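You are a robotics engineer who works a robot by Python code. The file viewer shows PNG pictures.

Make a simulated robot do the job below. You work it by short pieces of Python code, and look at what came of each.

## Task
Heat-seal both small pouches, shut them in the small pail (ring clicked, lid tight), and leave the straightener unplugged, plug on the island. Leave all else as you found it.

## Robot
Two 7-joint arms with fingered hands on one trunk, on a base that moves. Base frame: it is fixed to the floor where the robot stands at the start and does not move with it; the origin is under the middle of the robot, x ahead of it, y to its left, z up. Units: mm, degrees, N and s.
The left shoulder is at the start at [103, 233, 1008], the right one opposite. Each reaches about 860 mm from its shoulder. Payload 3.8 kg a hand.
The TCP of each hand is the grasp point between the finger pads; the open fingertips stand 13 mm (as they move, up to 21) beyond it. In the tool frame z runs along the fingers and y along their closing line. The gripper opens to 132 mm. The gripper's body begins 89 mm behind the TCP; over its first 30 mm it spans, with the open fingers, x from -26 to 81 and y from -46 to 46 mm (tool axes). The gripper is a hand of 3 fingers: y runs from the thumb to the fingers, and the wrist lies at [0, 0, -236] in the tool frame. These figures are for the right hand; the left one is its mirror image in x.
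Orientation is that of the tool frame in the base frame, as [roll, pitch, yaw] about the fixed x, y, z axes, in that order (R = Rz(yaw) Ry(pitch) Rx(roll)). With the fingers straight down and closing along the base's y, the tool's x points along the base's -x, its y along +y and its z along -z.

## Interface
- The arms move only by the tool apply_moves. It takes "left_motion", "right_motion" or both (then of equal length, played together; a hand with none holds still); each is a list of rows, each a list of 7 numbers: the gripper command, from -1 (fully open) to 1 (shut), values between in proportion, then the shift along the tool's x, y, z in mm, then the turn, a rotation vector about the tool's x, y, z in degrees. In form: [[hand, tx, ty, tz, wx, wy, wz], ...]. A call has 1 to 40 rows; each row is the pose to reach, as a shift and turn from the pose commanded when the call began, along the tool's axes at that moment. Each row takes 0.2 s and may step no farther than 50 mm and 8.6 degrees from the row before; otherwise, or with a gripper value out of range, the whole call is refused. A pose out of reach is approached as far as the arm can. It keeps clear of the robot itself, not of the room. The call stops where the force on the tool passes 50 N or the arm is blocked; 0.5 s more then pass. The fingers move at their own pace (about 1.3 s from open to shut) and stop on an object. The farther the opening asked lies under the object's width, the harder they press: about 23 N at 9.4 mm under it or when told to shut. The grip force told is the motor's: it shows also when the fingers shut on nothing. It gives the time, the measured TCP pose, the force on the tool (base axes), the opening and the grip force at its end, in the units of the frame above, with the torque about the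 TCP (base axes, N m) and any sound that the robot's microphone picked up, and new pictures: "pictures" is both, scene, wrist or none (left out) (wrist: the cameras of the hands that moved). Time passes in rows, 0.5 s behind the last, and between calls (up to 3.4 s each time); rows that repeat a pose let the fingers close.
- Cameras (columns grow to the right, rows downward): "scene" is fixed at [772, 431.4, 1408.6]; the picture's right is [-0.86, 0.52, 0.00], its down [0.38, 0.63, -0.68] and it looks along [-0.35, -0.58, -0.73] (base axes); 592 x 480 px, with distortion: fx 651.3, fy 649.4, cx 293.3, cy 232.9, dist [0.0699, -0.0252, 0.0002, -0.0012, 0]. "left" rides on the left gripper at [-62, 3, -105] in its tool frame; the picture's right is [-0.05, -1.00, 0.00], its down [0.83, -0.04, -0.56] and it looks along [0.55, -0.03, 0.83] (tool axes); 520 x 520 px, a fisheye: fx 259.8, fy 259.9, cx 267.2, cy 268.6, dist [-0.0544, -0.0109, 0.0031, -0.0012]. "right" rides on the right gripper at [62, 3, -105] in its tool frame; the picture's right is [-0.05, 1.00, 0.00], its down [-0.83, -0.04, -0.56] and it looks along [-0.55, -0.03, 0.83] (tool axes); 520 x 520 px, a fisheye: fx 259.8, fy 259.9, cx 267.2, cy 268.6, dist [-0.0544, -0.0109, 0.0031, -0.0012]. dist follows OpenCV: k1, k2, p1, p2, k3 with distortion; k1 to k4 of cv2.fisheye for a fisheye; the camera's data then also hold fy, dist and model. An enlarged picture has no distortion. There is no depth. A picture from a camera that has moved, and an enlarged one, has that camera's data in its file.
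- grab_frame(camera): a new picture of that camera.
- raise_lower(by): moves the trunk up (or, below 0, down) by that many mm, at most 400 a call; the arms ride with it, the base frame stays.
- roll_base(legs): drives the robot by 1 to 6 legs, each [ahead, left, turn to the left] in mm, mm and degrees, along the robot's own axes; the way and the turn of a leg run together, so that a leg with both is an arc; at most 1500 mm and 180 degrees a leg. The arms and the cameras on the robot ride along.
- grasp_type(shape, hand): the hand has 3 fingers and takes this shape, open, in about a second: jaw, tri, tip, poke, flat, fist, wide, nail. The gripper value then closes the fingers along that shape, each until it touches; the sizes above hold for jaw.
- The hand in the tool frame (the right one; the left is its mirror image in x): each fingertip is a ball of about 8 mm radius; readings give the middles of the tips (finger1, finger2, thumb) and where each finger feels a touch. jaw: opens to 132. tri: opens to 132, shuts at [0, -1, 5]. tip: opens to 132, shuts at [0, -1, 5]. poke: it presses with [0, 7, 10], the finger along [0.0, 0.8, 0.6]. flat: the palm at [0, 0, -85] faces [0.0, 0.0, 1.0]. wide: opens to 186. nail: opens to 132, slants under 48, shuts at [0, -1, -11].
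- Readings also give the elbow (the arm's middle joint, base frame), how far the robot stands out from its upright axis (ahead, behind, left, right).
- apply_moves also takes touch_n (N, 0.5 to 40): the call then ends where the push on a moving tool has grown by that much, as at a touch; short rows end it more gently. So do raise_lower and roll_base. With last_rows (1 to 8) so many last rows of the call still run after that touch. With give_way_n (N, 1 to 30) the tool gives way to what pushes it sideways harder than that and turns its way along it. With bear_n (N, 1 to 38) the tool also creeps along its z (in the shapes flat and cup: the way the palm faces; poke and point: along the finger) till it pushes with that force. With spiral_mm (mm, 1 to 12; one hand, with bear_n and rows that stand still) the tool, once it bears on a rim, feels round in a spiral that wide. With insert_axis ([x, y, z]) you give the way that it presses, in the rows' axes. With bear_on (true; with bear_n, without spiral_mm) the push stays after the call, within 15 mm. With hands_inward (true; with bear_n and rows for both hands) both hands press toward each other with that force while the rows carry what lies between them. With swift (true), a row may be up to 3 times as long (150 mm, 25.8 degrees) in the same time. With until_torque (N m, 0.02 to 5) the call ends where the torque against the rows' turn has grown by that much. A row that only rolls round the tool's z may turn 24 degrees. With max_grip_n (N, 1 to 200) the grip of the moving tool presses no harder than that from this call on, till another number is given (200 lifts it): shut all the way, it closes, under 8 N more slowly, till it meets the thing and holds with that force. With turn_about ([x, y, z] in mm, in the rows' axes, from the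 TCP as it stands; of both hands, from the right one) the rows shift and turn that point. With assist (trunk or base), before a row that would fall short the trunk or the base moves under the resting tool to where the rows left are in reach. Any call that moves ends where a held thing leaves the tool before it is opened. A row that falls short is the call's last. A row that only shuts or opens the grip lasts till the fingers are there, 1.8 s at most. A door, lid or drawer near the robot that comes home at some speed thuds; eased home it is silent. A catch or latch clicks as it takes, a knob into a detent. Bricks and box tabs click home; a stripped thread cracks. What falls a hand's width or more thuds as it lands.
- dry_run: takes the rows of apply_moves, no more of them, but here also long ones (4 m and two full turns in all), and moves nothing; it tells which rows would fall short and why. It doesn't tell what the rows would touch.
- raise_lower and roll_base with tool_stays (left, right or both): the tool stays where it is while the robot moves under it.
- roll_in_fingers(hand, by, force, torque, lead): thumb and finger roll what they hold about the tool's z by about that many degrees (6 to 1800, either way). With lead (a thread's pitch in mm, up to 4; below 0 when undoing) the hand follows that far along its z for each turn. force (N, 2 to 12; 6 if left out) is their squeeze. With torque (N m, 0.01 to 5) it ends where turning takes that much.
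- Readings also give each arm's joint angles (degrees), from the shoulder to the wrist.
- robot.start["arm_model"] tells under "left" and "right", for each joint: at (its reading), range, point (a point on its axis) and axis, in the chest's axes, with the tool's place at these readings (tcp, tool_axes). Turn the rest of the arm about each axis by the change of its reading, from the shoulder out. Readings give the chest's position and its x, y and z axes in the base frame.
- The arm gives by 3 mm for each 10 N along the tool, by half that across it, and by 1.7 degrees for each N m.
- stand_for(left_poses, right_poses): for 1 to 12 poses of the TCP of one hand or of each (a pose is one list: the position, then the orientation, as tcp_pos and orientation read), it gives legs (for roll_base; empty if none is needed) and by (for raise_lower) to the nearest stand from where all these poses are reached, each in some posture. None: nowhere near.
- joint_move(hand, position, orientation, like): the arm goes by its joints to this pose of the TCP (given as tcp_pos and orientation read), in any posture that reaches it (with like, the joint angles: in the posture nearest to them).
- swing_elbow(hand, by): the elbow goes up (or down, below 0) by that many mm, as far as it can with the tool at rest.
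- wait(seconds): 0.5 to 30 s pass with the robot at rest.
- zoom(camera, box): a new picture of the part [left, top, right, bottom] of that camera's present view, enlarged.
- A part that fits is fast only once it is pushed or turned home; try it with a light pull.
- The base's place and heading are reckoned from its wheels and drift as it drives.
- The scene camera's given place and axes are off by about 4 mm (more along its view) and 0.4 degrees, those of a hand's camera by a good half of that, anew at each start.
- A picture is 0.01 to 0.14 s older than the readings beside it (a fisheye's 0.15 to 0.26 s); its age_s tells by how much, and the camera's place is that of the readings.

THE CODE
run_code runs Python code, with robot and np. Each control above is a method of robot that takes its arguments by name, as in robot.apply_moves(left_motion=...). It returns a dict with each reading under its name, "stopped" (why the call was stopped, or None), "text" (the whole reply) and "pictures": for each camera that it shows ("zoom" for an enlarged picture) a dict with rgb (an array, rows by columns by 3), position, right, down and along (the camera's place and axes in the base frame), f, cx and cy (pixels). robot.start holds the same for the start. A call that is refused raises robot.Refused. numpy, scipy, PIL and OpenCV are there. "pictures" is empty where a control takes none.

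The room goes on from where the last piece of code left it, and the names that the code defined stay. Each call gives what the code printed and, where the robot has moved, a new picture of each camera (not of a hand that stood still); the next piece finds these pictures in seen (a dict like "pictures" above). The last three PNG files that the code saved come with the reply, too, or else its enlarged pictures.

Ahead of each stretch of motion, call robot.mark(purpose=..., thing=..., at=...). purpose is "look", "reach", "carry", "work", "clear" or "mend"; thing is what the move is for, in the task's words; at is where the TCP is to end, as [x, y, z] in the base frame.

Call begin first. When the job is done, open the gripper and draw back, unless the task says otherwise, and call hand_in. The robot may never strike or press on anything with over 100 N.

Request:
begin()

```text
The code runs in /workdir/runs/start0.
time_s: 0.0
left_tcp_pos: [513.1, 228.5, 987.2]
left_orientation: [180.0, 0.0, 179.9]
left_contact_force: [0.2, 0.8, 0.4]
left_torque: [-0.01, -0.01, -0.01]
left_width: 131.8
left_finger_force: 0.0
left_shape: jaw
left_fingertips: [[-12.1, 73.6, 4.9], [12.4, 73.7, 5.0], [0.5, -74.9, 3.2]]
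left_joint angles: [124.9, 72.3, -55.6, 94.4, -74.0, 115.2, -33.6]
left_elbow: [343.0, 432.6, 1090.6]
right_tcp_pos: [490.8, -126.3, 972.6]
right_orientation: [-180.0, 0.2, -180.0]
right_contact_force: [-0.1, 0.6, -0.1]
right_torque: [0.03, 0.02, 0.01]
right_width: 132.0
right_finger_force: 0.0
right_shape: jaw
right_fingertips: [[12.4, 73.7, 5.5], [-11.6, 72.9, 5.9], [-0.3, -75.7, 4.2]]
right_joint angles: [123.9, 58.4, -51.7, 98.5, 104.8, -115.2, -16.7]
right_elbow: [392.2, -372.9, 1077.4]
trunk travel left (down, up): [-300.0, 182.0]
robot x, y, heading: [1.7, 2.2, -0.0]
stands out: [601.0, 289.0, 508.0, 446.0]
chest position: [54.2, -0.3, 1000.9]
chest axes: [[0.8433, 0.0, -0.5375], [0.0, 1.0, 0.0], [0.5375, 0.0, 0.8433]]
at 0 s; pictures: scene, right, left
```

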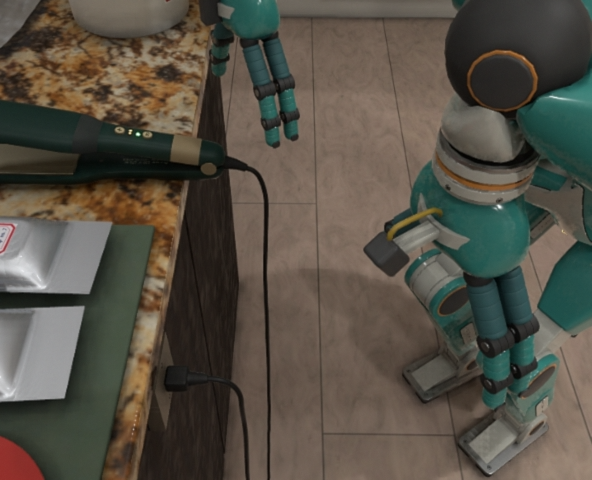

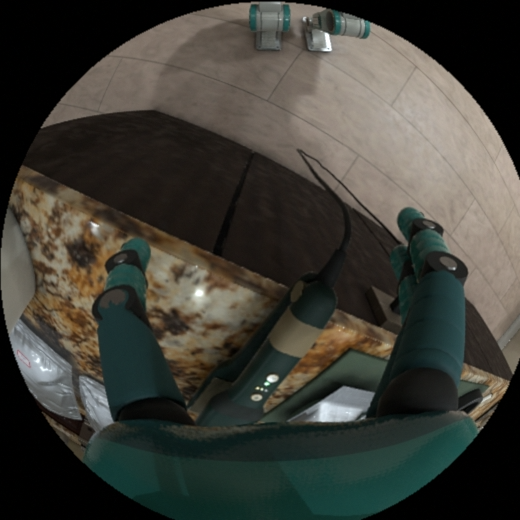

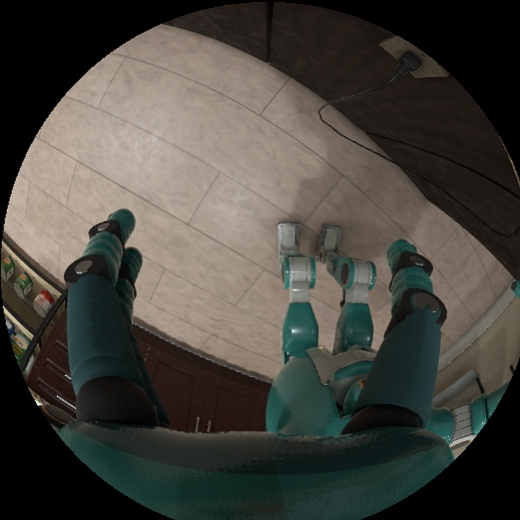

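```python
import json
s=robot.start
for k,v in s.items():
    if k=='pictures':
        for c,p in v.items():
            print(c,{kk:(vv if kk!='rgb' else vv.shape) for kk,vv in p.items()})
    elif k!='text':
        print(k,v)
from PIL import Image
for c in ['scene','left','right']:
    im=Image.fromarray(s['pictures'][c]['rgb'])
    im.resize((im.width*2,im.height*2),Image.LANCZOS).save(c+'0.png')
```

```text
stopped None
time_s 0.0
left_tcp_pos [513.1, 228.5, 987.2]
left_orientation [180.0, 0.0, 179.9]
left_contact_force [0.2, 0.8, 0.4]
left_torque [-0.01, -0.01, -0.01]
left_width 131.8
left_finger_force 0.0
left_shape jaw
left_fingertips [[-12.1, 73.6, 4.9], [12.4, 73.7, 5.0], [0.5, -74.9, 3.2]]
left_joint angles [124.9, 72.3, -55.6, 94.4, -74.0, 115.2, -33.6]
left_elbow [343.0, 432.6, 1090.6]
right_tcp_pos [490.8, -126.3, 972.6]
right_orientation [-180.0, 0.2, -180.0]
right_contact_force [-0.1, 0.6, -0.1]
right_torque [0.03, 0.02, 0.01]
right_width 132.0
right_finger_force 0.0
right_shape jaw
right_fingertips [[12.4, 73.7, 5.5], [-11.6, 72.9, 5.9], [-0.3, -75.7, 4.2]]
right_joint angles [123.9, 58.4, -51.7, 98.5, 104.8, -115.2, -16.7]
right_elbow [392.2, -372.9, 1077.4]
trunk travel left (down, up) [-300.0, 182.0]
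robot x, y, heading [1.7, 2.2, -0.0]
stands out [601.0, 289.0, 508.0, 446.0]
chest position [54.2, -0.3, 1000.9]
chest axes [[0.8433, 0.0, -0.5375], [0.0, 1.0, 0.0], [0.5375, 0.0, 0.8433]]
scene {'position': array([ 772. ,  431.4, 1408.6]), 'right': array([-0.8565,  0.5162,  0.    ]), 'down': array([ 0.3775,  0.6265, -0.6819]), 'along': array([-0.352 , -0.584 , -0.7314]), 'f': 651.3, 'cx': 293.3, 'cy': 232.9, 'fy': 649.4, 'dist': array([ 0.0699, -0.0252,  0.0002, -0.0012,  0.    ]), 'model': 'radial', 'age_s': 0.031, 'rgb': (480, 592, 3)}
right {'position': array([ 428.7, -124.4, 1077.3]), 'right': array([5.210e-02, 9.987e-01, 6.000e-04]), 'down': array([ 0.8294, -0.0436,  0.557 ]), 'along': array([ 0.5562, -0.0285, -0.8305]), 'f': 259.8, 'cx': 267.2, 'cy': 268.6, 'fy': 259.9, 'dist': array([-0.0544, -0.0109,  0.0031, -0.0012]), 'model': 'fisheye', 'age_s': 0.191, 'rgb': (520, 520, 3)}
left {'position': array([ 575.4,  232.6, 1093.8]), 'right': array([ 0.0512, -0.9987,  0.0011]), 'down': array([-0.8301, -0.042 ,  0.556 ]), 'along': array([-0.5552, -0.0294, -0.8313]), 'f': 259.8, 'cx': 267.2, 'cy': 268.6, 'fy': 259.9, 'dist': array([-0.0544, -0.0109,  0.0031, -0.0012]), 'model': 'fisheye', 'age_s': 0.216, 'rgb': (520, 520, 3)}
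arm_model {'left': {'at': [124.88, 72.3, -55.56, 94.44, -73.99, 115.16, -33.64], 'range': [[-66.0, 170.0], [-23.0, 147.0], [-147.0, 147.0], [2.0, 144.0], [-164.0, 164.0], [-115.0, 115.0], [-172.0, 172.0]], 'point': [[20.0, 173.9, 0.0], [36.7, 233.4, 30.6], [82.1, 299.9, 84.3], [194.9, 434.1, 229.4], [227.8, 381.1, 307.2], [267.1, 228.6, 434.4], [296.7, 228.6, 388.0]], 'axis': [[0.0, -0.9553, -0.2955], [-0.5718, -0.2424, 0.7837], [-0.4693, -0.687, -0.5549], [0.8522, -0.1875, -0.4885], [-0.1945, 0.7532, -0.6284], [0.702, 0.5543, 0.4471], [-0.5374, 0.0004, 0.8433]], 'slides': [False, False, False, False, False, False, False], 'tcp': [394.1, 228.6, 235.1], 'tool_axes': [[-0.8433, -0.0005, -0.5374], [-0.0002, 1.0, -0.0006], [0.5374, -0.0004, -0.8433]]}, 'right': {'at': [123.95, 58.42, -51.71, 98.48, 104.77, -115.17, -16.72], 'range': [[-66.0, 170.0], [-23.0, 147.0], [-147.0, 147.0], [2.0, 144.0], [-164.0, 164.0], [-115.0, 115.0], [-172.0, 172.0]], 'point': [[20.0, -173.9, 0.0], [36.9, -233.5, 30.4], [97.3, -282.4, 88.0], [240.5, -372.8, 240.0], [258.2, -301.5, 307.5], [256.2, -126.1, 408.3], [285.9, -126.1, 362.0]], 'axis': [[0.0, -0.9553, 0.2955], [0.5584, -0.2451, -0.7925], [0.6239, -0.5055, 0.596], [-0.7771, -0.3202, 0.5418], [-0.0098, 0.867, 0.4982], [0.8067, -0.2876, 0.5163], [0.539, -0.0003, -0.8423]], 'slides': [False, False, False, False, False, False, False], 'tcp': [383.6, -126.2, 209.3], 'tool_axes': [[-0.8423, -0.0001, -0.539], [0.0001, 1.0, -0.0003], [0.539, -0.0003, -0.8423]]}}
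at 0 s; pictures: scene0.png, left0.png, right0.png
```

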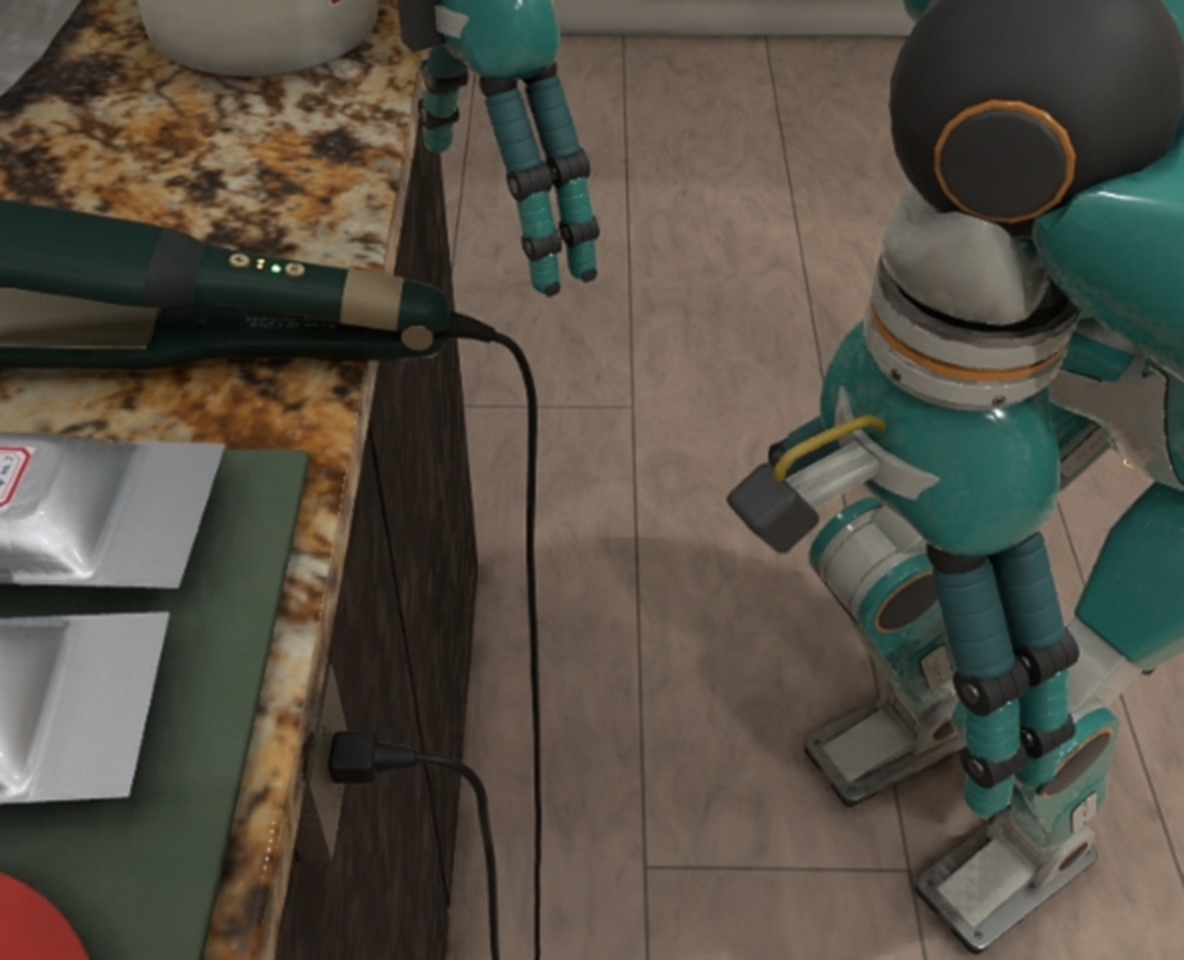

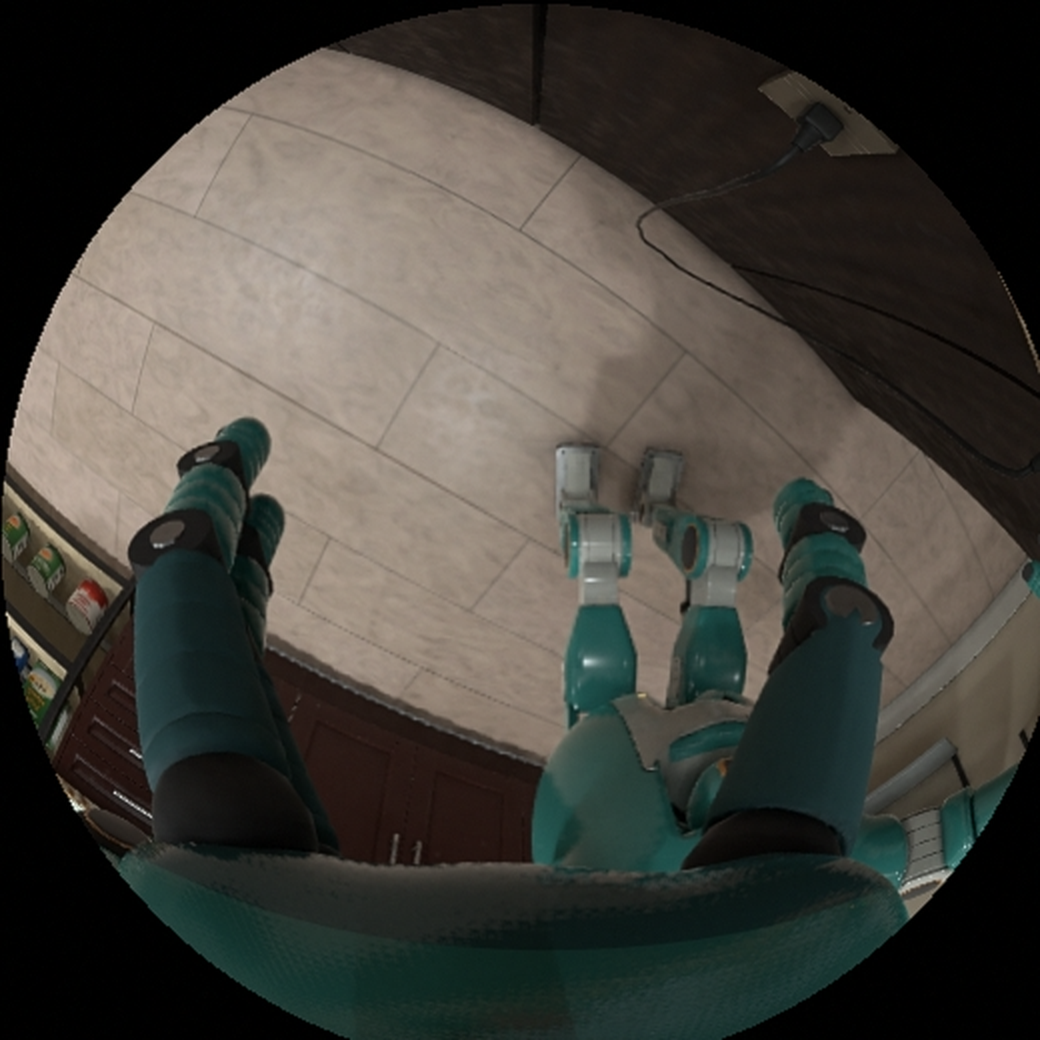

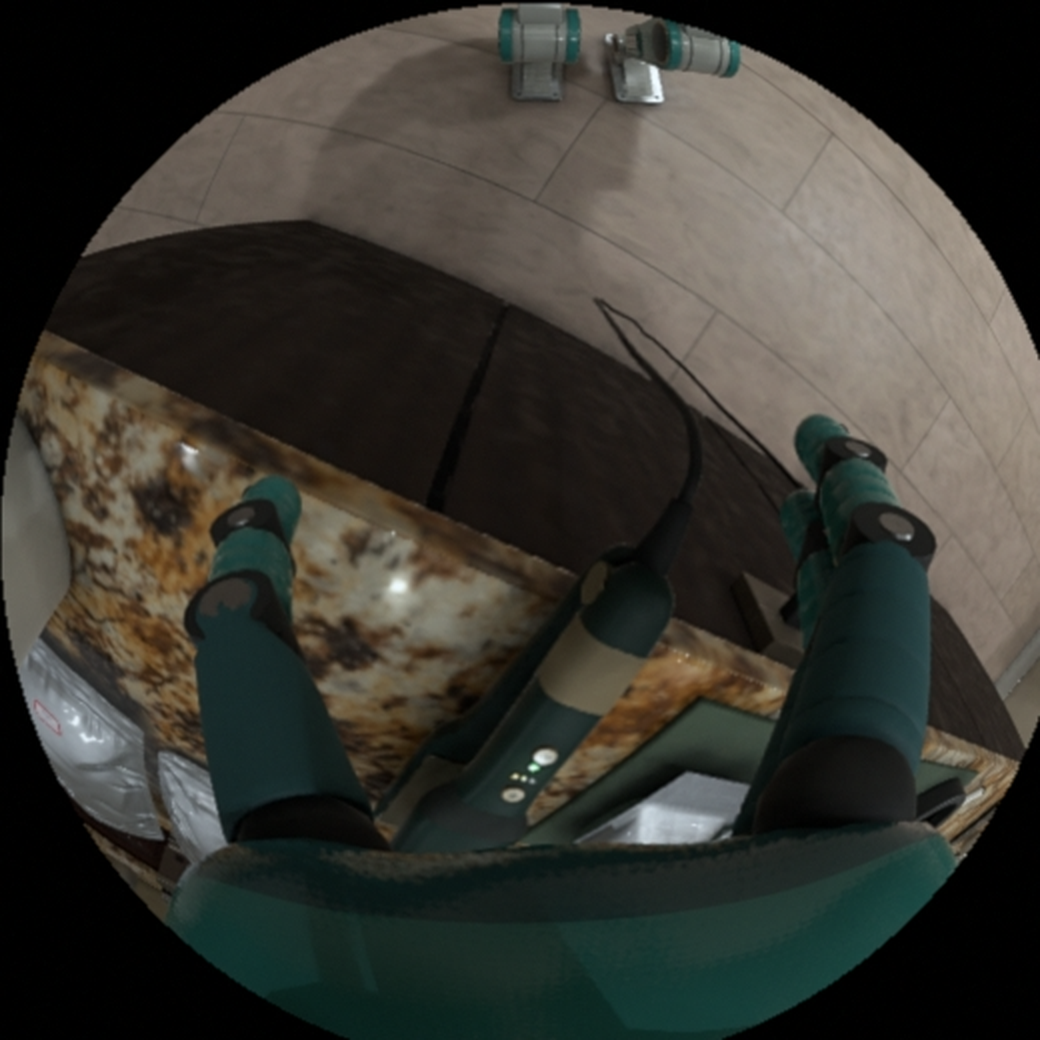

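```python
import cv2
from scipy.spatial.transform import Rotation as Rot
np.set_printoptions(precision=1,suppress=True,linewidth=160)
def Kof(p): return np.array([[p['f'],0,p['cx']],[0,p.get('fy',p['f']),p['cy']],[0,0,1.]])
def Rof(p): return np.stack([p['right'],p['down'],p['along']],1)
def ray(p,u,v):
    m=p.get('model')
    pt=np.array([[[u,v]]],float)
    if m=='fisheye':
        x=(u-p['cx'])/p['f'];y=(v-p['cy'])/p['fy'];rd=np.hypot(x,y);k=p['dist'];th=rd
        for i in range(30):
            f=th*(1+k[0]*th**2+k[1]*th**4+k[2]*th**6+k[3]*th**8)-rd
            df=1+3*k[0]*th**2+5*k[1]*th**4+7*k[2]*th**6+9*k[3]*th**8
            th-=f/df
        d=np.array([x/max(rd,1e-9)*np.sin(th),y/max(rd,1e-9)*np.sin(th),np.cos(th)])
    elif m=='radial':
        q=cv2.undistortPoints(pt,Kof(p),np.array(p['dist']))[0,0]; d=np.array([q[0],q[1],1])
    else:
        d=np.array([(u-p['cx'])/p['f'],(v-p['cy'])/p.get('fy',p['f']),1])
    d=Rof(p)@d
    return np.array(p['position'],float),d/np.linalg.norm(d)
def proj(p,X):
    X=np.atleast_2d(np.array(X,float)); c=(X-p['position'])@Rof(p); m=p.get('model')
    if m=='fisheye':
        r=np.hypot(c[:,0],c[:,1]);th=np.arctan2(r,c[:,2]);k=p['dist']
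        rd=th*(1+k[0]*th**2+k[1]*th**4+k[2]*th**6+k[3]*th**8)
        o=np.stack([p['cx']+p['f']*rd*c[:,0]/np.maximum(r,1e-9),p['cy']+p['fy']*rd*c[:,1]/np.maximum(r,1e-9)],1)
        o[th>1.25]=-1000
        return o
    if m=='radial':
        x=c[:,0]/c[:,2];y=c[:,1]/c[:,2];k=p['dist'];r2=x*x+y*y;f=1+k[0]*r2+k[1]*r2*r2+k[4]*r2**3
        xd=x*f+2*k[2]*x*y+k[3]*(r2+2*x*x);yd=y*f+k[2]*(r2+2*y*y)+2*k[3]*x*y
        o=np.stack([p['cx']+p['f']*xd,p['cy']+p['fy']*yd],1); o[(r2>0.8)|(c[:,2]<0)]=-1000
        return o
    return np.stack([p['cx']+p['f']*c[:,0]/c[:,2],p['cy']+p.get('fy',p['f'])*c[:,1]/c[:,2]],1)
def onz(p,u,v,z):
    o,d=ray(p,u,v);return o+d*(z-o[2])/d[2]
def tri(*obs):
    A=np.zeros((3,3));b=np.zeros(3);rs=[ray(*o) for o in obs]
    for o,d in rs:
        M=np.eye(3)-np.outer(d,d);A+=M;b+=M@o
    X=np.linalg.solve(A,b)
    return X,[round(float(np.linalg.norm(np.cross(X-o,d))),1) for o,d in rs]
def save(p,name,k=2):
    im=Image.fromarray(p['rgb']);im.resize((int(im.width*k),int(im.height*k)),Image.LANCZOS).save(name)
S0=s['pictures']['scene'];R0=s['pictures']['right'];L0=s['pictures']['left']
print('green led',tri((S0,276/2,268/2),(R0,535/2,767/2)))
print('btn1',tri((S0,295/2,269/2),(R0,545/2,757/2)))
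print('btn2',tri((S0,239/2,261/2),(R0,513/2,795/2)))
print('mat corner',tri((S0,308/2,451/2),(R0,703/2,699/2)))
print('pouch corner',tri((S0,224/2,444/2),(R0,687/2,772/2)))
print('plug',tri((S0,420/2,759/2),(L0,795/2,152/2)))
z1=robot.zoom(camera='scene',box=[0,70,260,210])['pictures']['zoom']
print({k:(v if k!='rgb' else v.shape) for k,v in z1.items()})
z2=robot.zoom(camera='scene',box=[0,200,260,480])['pictures']['zoom']
z3=robot.zoom(camera='left',box=[340,10,480,130])['pictures']['zoom']
```

```text
green led (array([ 625.3, -135.3,  962.5]), [1.5, 1.5])
btn1 (array([ 616.8, -130.4,  962.2]), [1.1, 1.1])
btn2 (array([ 641.8, -145.6,  967.6]), [0.8, 0.8])
mat corner (array([651.6, -46.1, 912.6]), [2.7, 2.7])
pouch corner (array([691.6, -51.5, 935.1]), [1.6, 1.6])
plug (array([663.3,  81.6, 801.1]), [0.2, 0.2])
{'position': array([ 772. ,  431.4, 1408.6]), 'right': array([-0.9,  0.5,  0. ]), 'down': array([ 0.4,  0.6, -0.7]), 'along': array([-0.4, -0.6, -0.7]), 'f': 1506.2, 'cx': 668.5, 'cy': 455.5, 'age_s': 0.031, 'rgb': (483, 592, 3)}
at 0 s; pictures: 002_zoom.png, 003_zoom.png, 004_zoom.png
```

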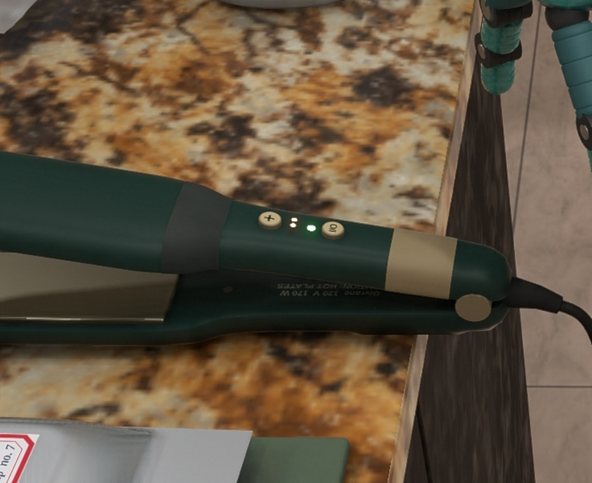

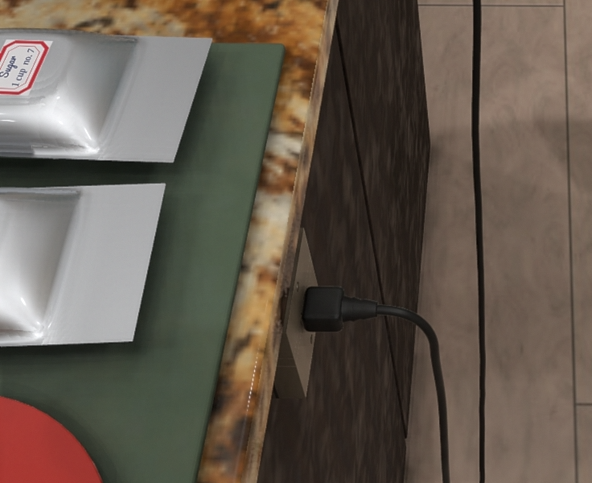

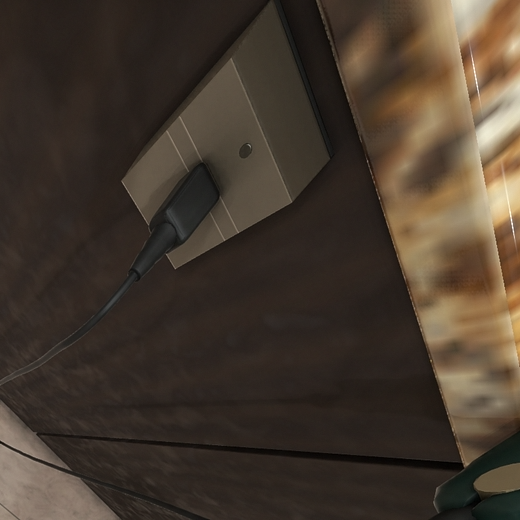

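```python
for uv in [(208,60),(190,180),(165,330),(140,460)]:
    print(onz(S0,*uv,910))
za=robot.zoom(camera='right',box=[0,200,140,460])['pictures']['zoom']
zb=robot.zoom(camera='right',box=[380,320,520,460])['pictures']['zoom']
zc=robot.zoom(camera='scene',box=[90,110,190,180])['pictures']['zoom']
```

```text
[ 463.8 -307.9  910. ]
[589.7 -97.1 910. ]
[695.4  77.  910. ]
[760.4 180.  910. ]
at 0 s; pictures: 005_zoom.png, 006_zoom.png, 007_zoom.png
```

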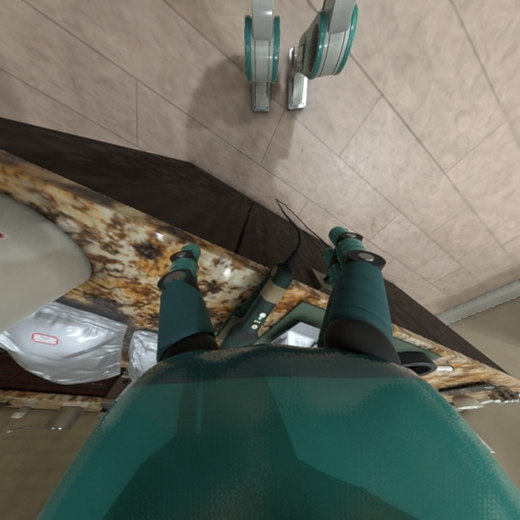

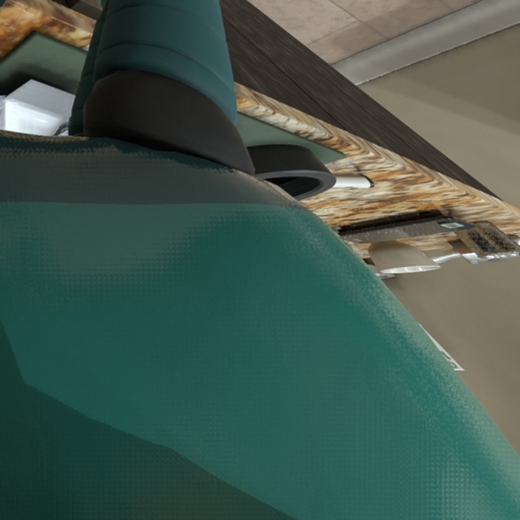

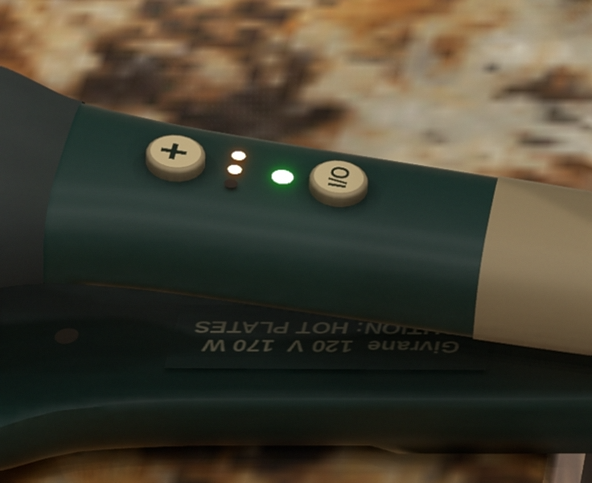

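```python
print('cord low',tri((L0,640/2,222/2),(R0,597/2,299/2)))
ANG=np.radians(-31.3)
U=np.array([np.cos(ANG),np.sin(ANG),0]);V=np.array([-np.sin(ANG),np.cos(ANG),0]);Z=np.array([0,0,1.])
O=U*556
def toI(X): X=np.array(X,float)-O; return np.array([X@U,X@V,X[...,2]]).T
def fromI(u,v,z): return O+U*u+V*v+Z*z
def brief(r,sides=('left','right')):
    print('t',r['time_s'],'stopped',r['stopped'])
    for h in sides:
        print(h,'I',toI(r[h+'_tcp_pos']),'pos',r[h+'_tcp_pos'],'ori',r[h+'_orientation'],'F',r[h+'_contact_force'],'T',r[h+'_torque'],'w',r[h+'_width'],'gf',r[h+'_finger_force'],'\n   q',r[h+'_joint angles'],'elbow',toI(r[h+'_elbow']))
    print('base',r['robot x, y, heading'],'chest',r['chest position'],'trunk',r['trunk travel left (down, up)'])
robot.mark(purpose='look',thing='island top with pouches and small pail',at=[490,-126,1150])
r=robot.raise_lower(by=180)
print(r['text'])
R1=robot.grab_frame(camera='right')['pictures']['right']
L1=robot.grab_frame(camera='left')['pictures']['left']
save(R1,'r1.png')
```

```text
cord low (array([ 610.6,    3.4, -109.4]), [27.2, 27.2])
time_s: 2.8
left_tcp_pos: [516.3, 228.8, 1166.3]
left_orientation: [-179.8, -0.2, -180.0]
left_contact_force: [0.2, 0.5, 0.0]
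left_torque: [0.0, 0.0, -0.02]
left_width: 131.8
left_finger_force: 0.0
left_shape: jaw
left_fingertips: [[-12.1, 73.6, 4.9], [12.4, 73.7, 5.0], [0.5, -74.9, 3.2]]
left_joint angles: [101.6, 57.4, -58.0, 75.3, -81.3, 113.0, -46.4]
left_elbow: [297.3, 399.1, 1283.7]
right_tcp_pos: [493.0, -125.7, 1150.4]
right_orientation: [-179.7, -0.1, -180.0]
right_contact_force: [0.2, 0.5, 0.3]
right_torque: [0.0, 0.01, 0.01]
right_width: 132.0
right_finger_force: 0.1
right_shape: jaw
right_fingertips: [[12.4, 73.7, 5.5], [-11.6, 72.9, 5.9], [-0.3, -75.7, 4.2]]
right_joint angles: [99.5, 45.1, -51.3, 80.4, 95.1, -115.2, -30.9]
right_elbow: [328.5, -340.7, 1256.1]
trunk travel left (down, up): [-480.0, 2.0]
robot x, y, heading: [1.9, 2.2, -0.0]
stands out: [603.0, 280.0, 469.0, 417.0]
chest position: [-13.1, -0.5, 1180.9]
chest axes: [[0.99, 0.0, -0.1414], [0.0, 1.0, -0.0001], [0.1414, 0.0001, 0.99]]
at 3 s; pictures: scene, right, left, r1.png
```

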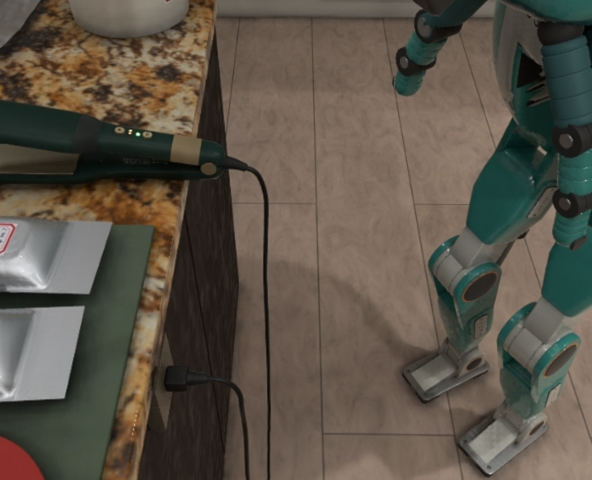

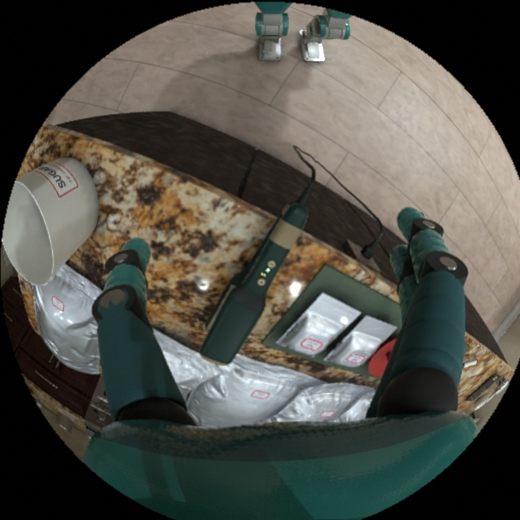

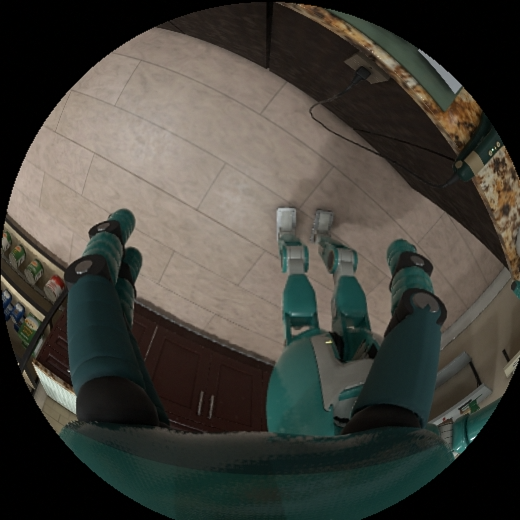

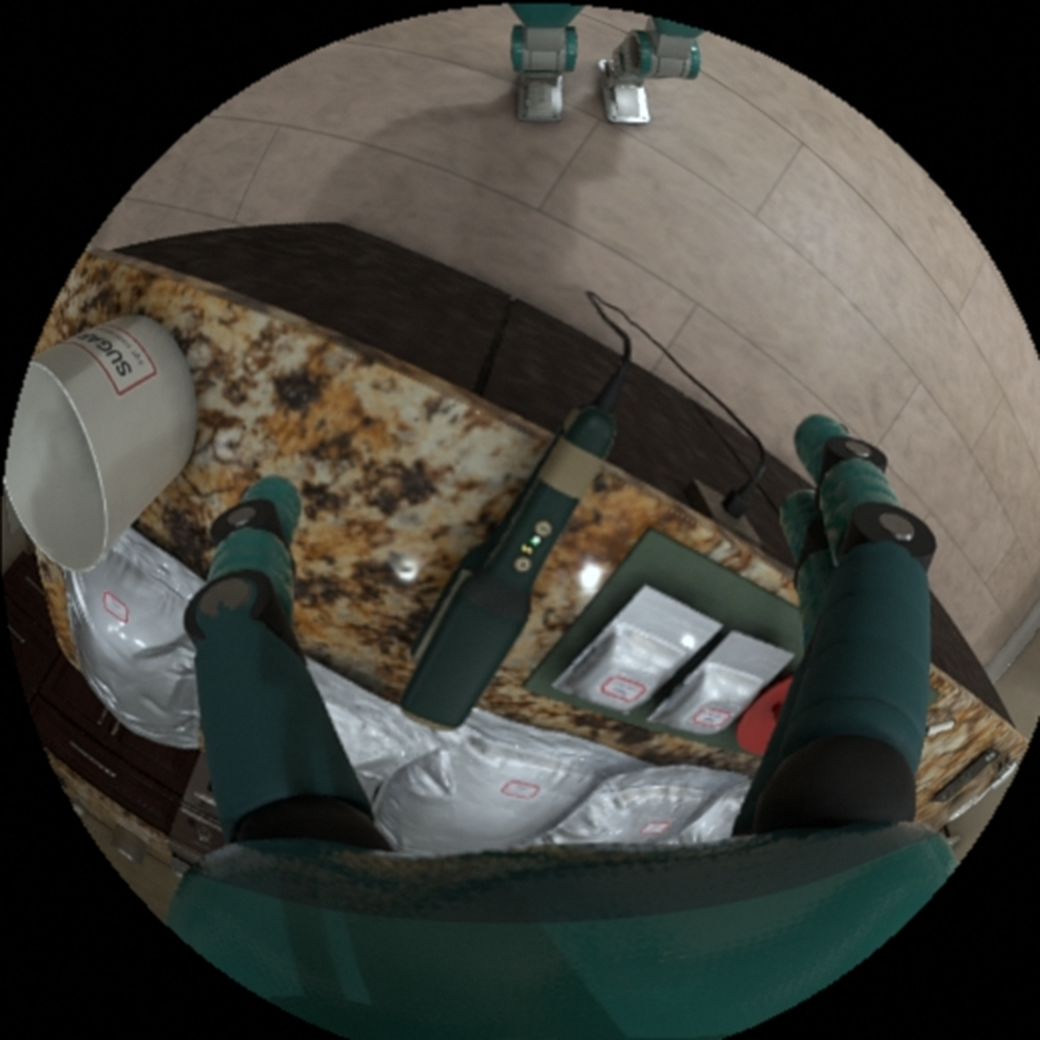

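```python
from PIL import ImageDraw
def ortho(p,z,u0,u1,v0,v1,k=1.0,grid=50,name=None):
    # picture: up = +u (into island), left = +v
    us=np.arange(u1,u0,-1/k);vs=np.arange(v1,v0,-1/k)
    VV,UU=np.meshgrid(vs,us)
    X=O+UU[...,None]*U+VV[...,None]*V+Z*z
    q=proj(p,X.reshape(-1,3)).reshape(*UU.shape,2).astype(np.float32)
    im=Image.fromarray(cv2.remap(p['rgb'],q[...,0],q[...,1],cv2.INTER_CUBIC))
    if grid:
        d=ImageDraw.Draw(im,'RGBA')
        for u in range(int(np.ceil(u0/grid))*grid,int(u1),grid):
            y=(u1-u)*k;d.line([0,y,im.width,y],fill=(0,255,255,70));d.text((2,y),str(u),fill=(0,255,255,255))
        for v in range(int(np.ceil(v0/grid))*grid,int(v1),grid):
            x=(v1-v)*k;d.line([x,0,x,im.height],fill=(0,255,255,70));d.text((x+2,2),str(v),fill=(0,255,255,255))
    if name: im.save(name)
    return im
ortho(R1,912,-100,600,-400,1000,1.0,100,'o1.png')
za=robot.zoom(camera='right',box=[250,250,420,400])['pictures']['zoom']
zb=robot.zoom(camera='right',box=[10,150,110,290])['pictures']['zoom']
save(za,'za.png',2);save(zb,'zb.png',2)
```

```text
at 3 s; pictures: o1.png, za.png, zb.png
```

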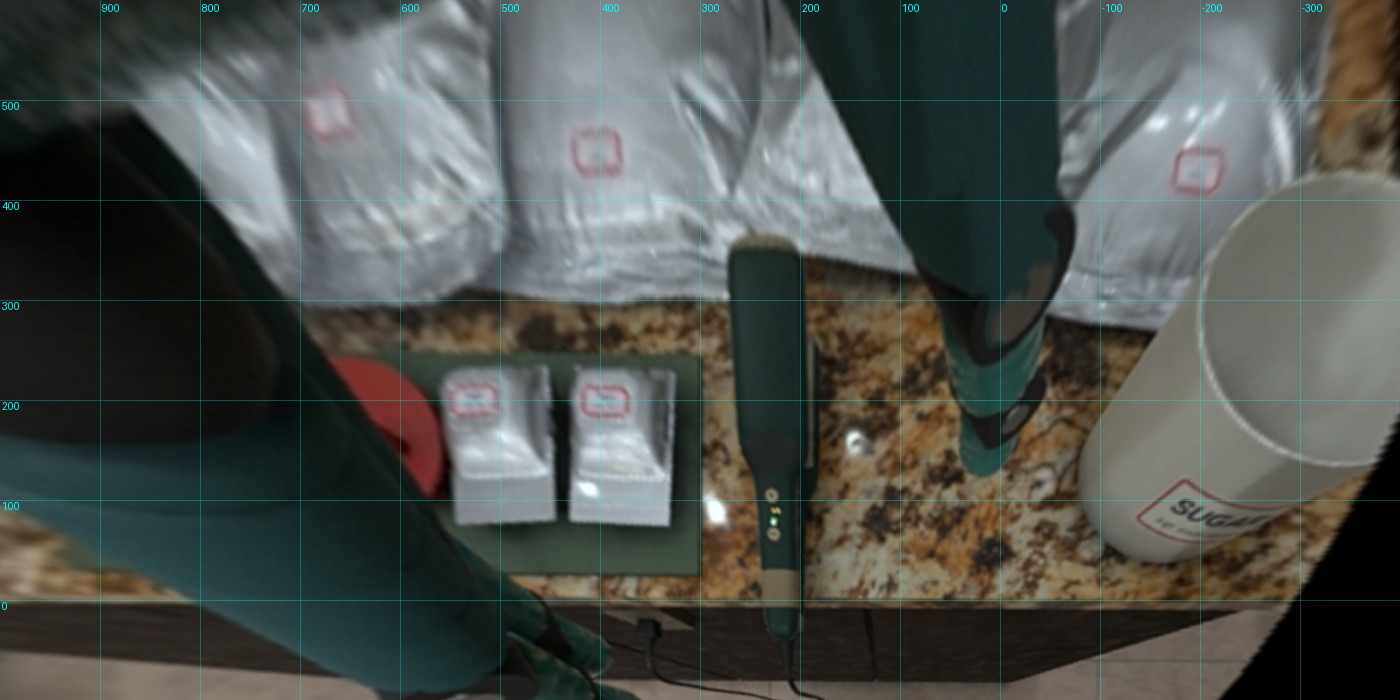

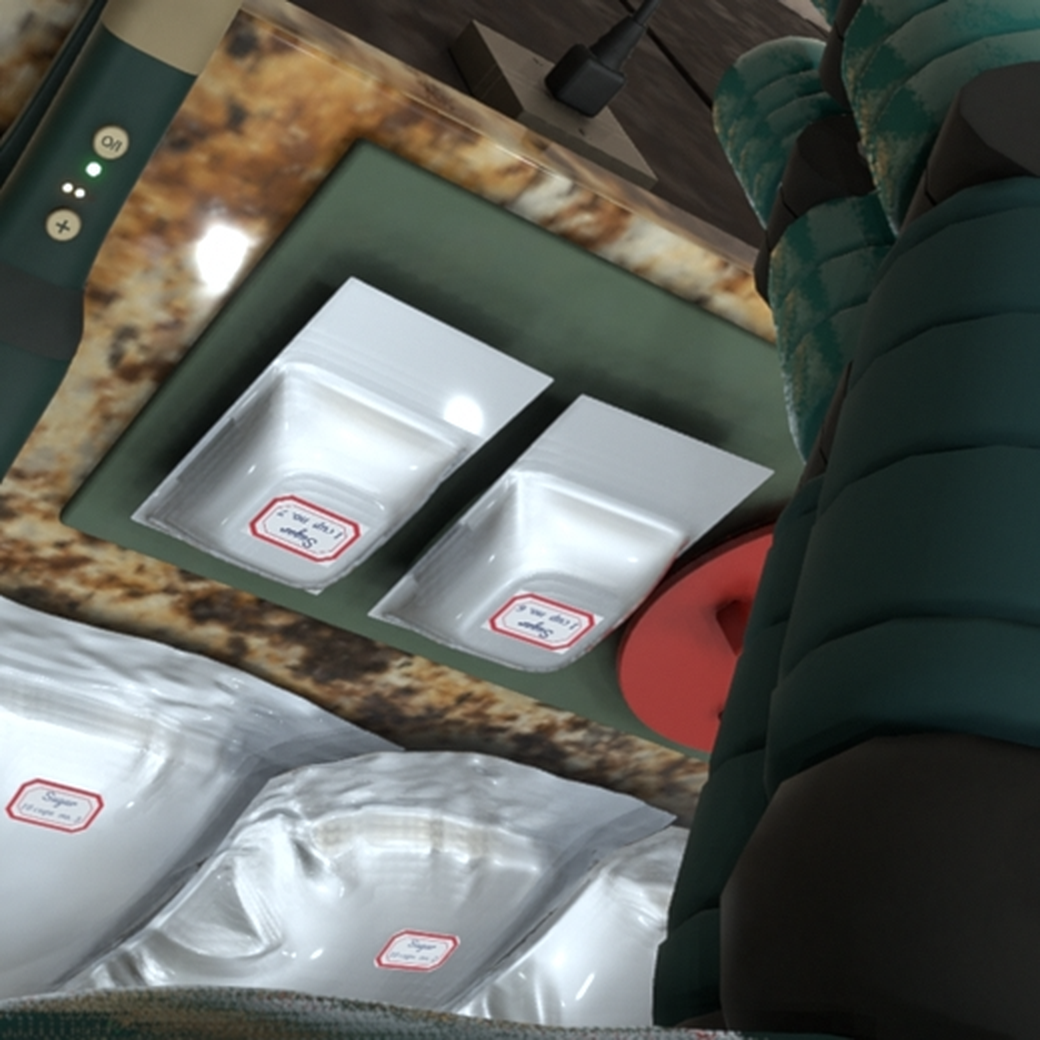

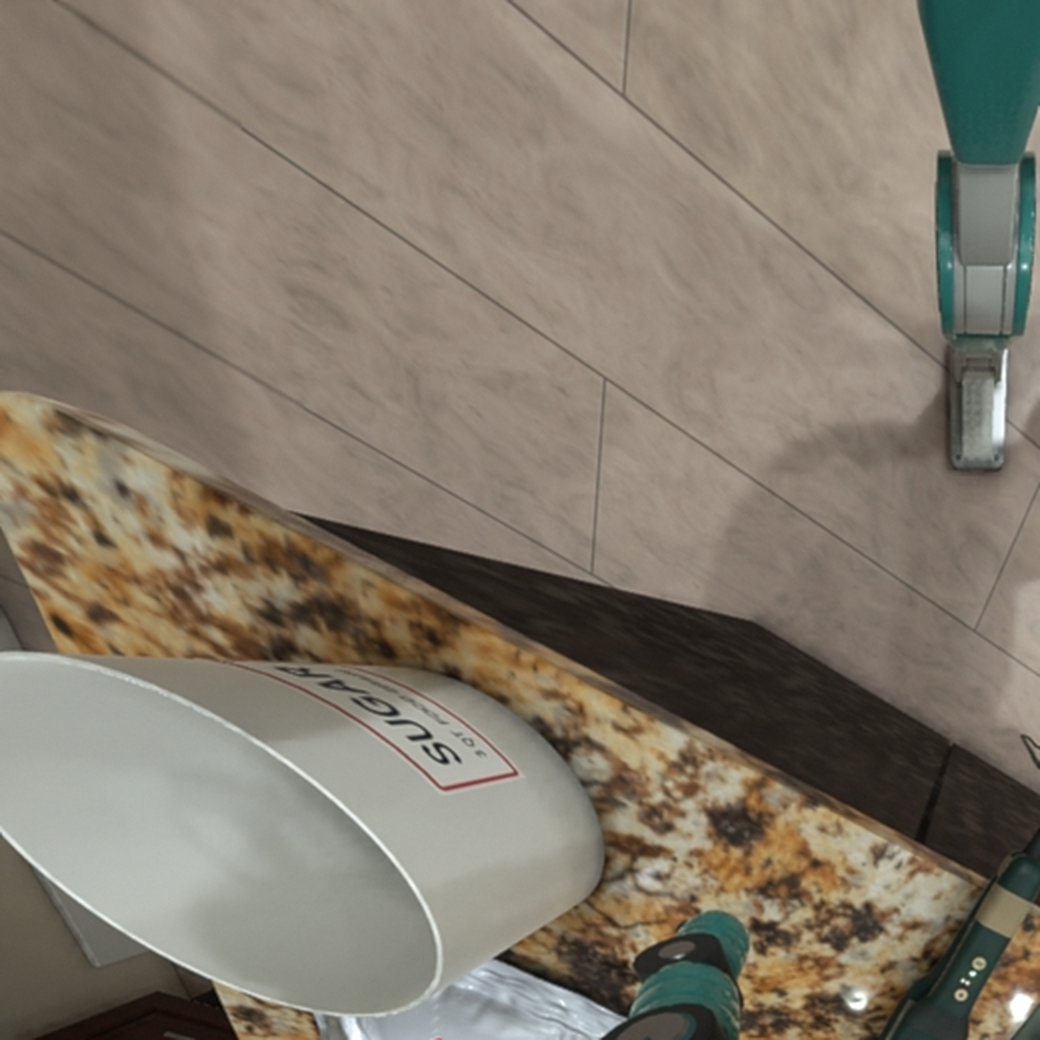

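```python
def zoom(cam,box,name=None,k=2):
    p=robot.zoom(camera=cam,box=list(box))['pictures']['zoom']
    if name: save(p,name,k)
    return p
ZS1=zoom('scene',[0,90,130,196],'zs1.png')
ZR1=zoom('right',[190,260,290,370],'zr1.png')
ZS2=zoom('scene',[0,205,160,410],'zs2.png')
ZR2=za; ZR3=zb
```

```text
at 3 s; pictures: zs1.png, zr1.png, zs2.png
```

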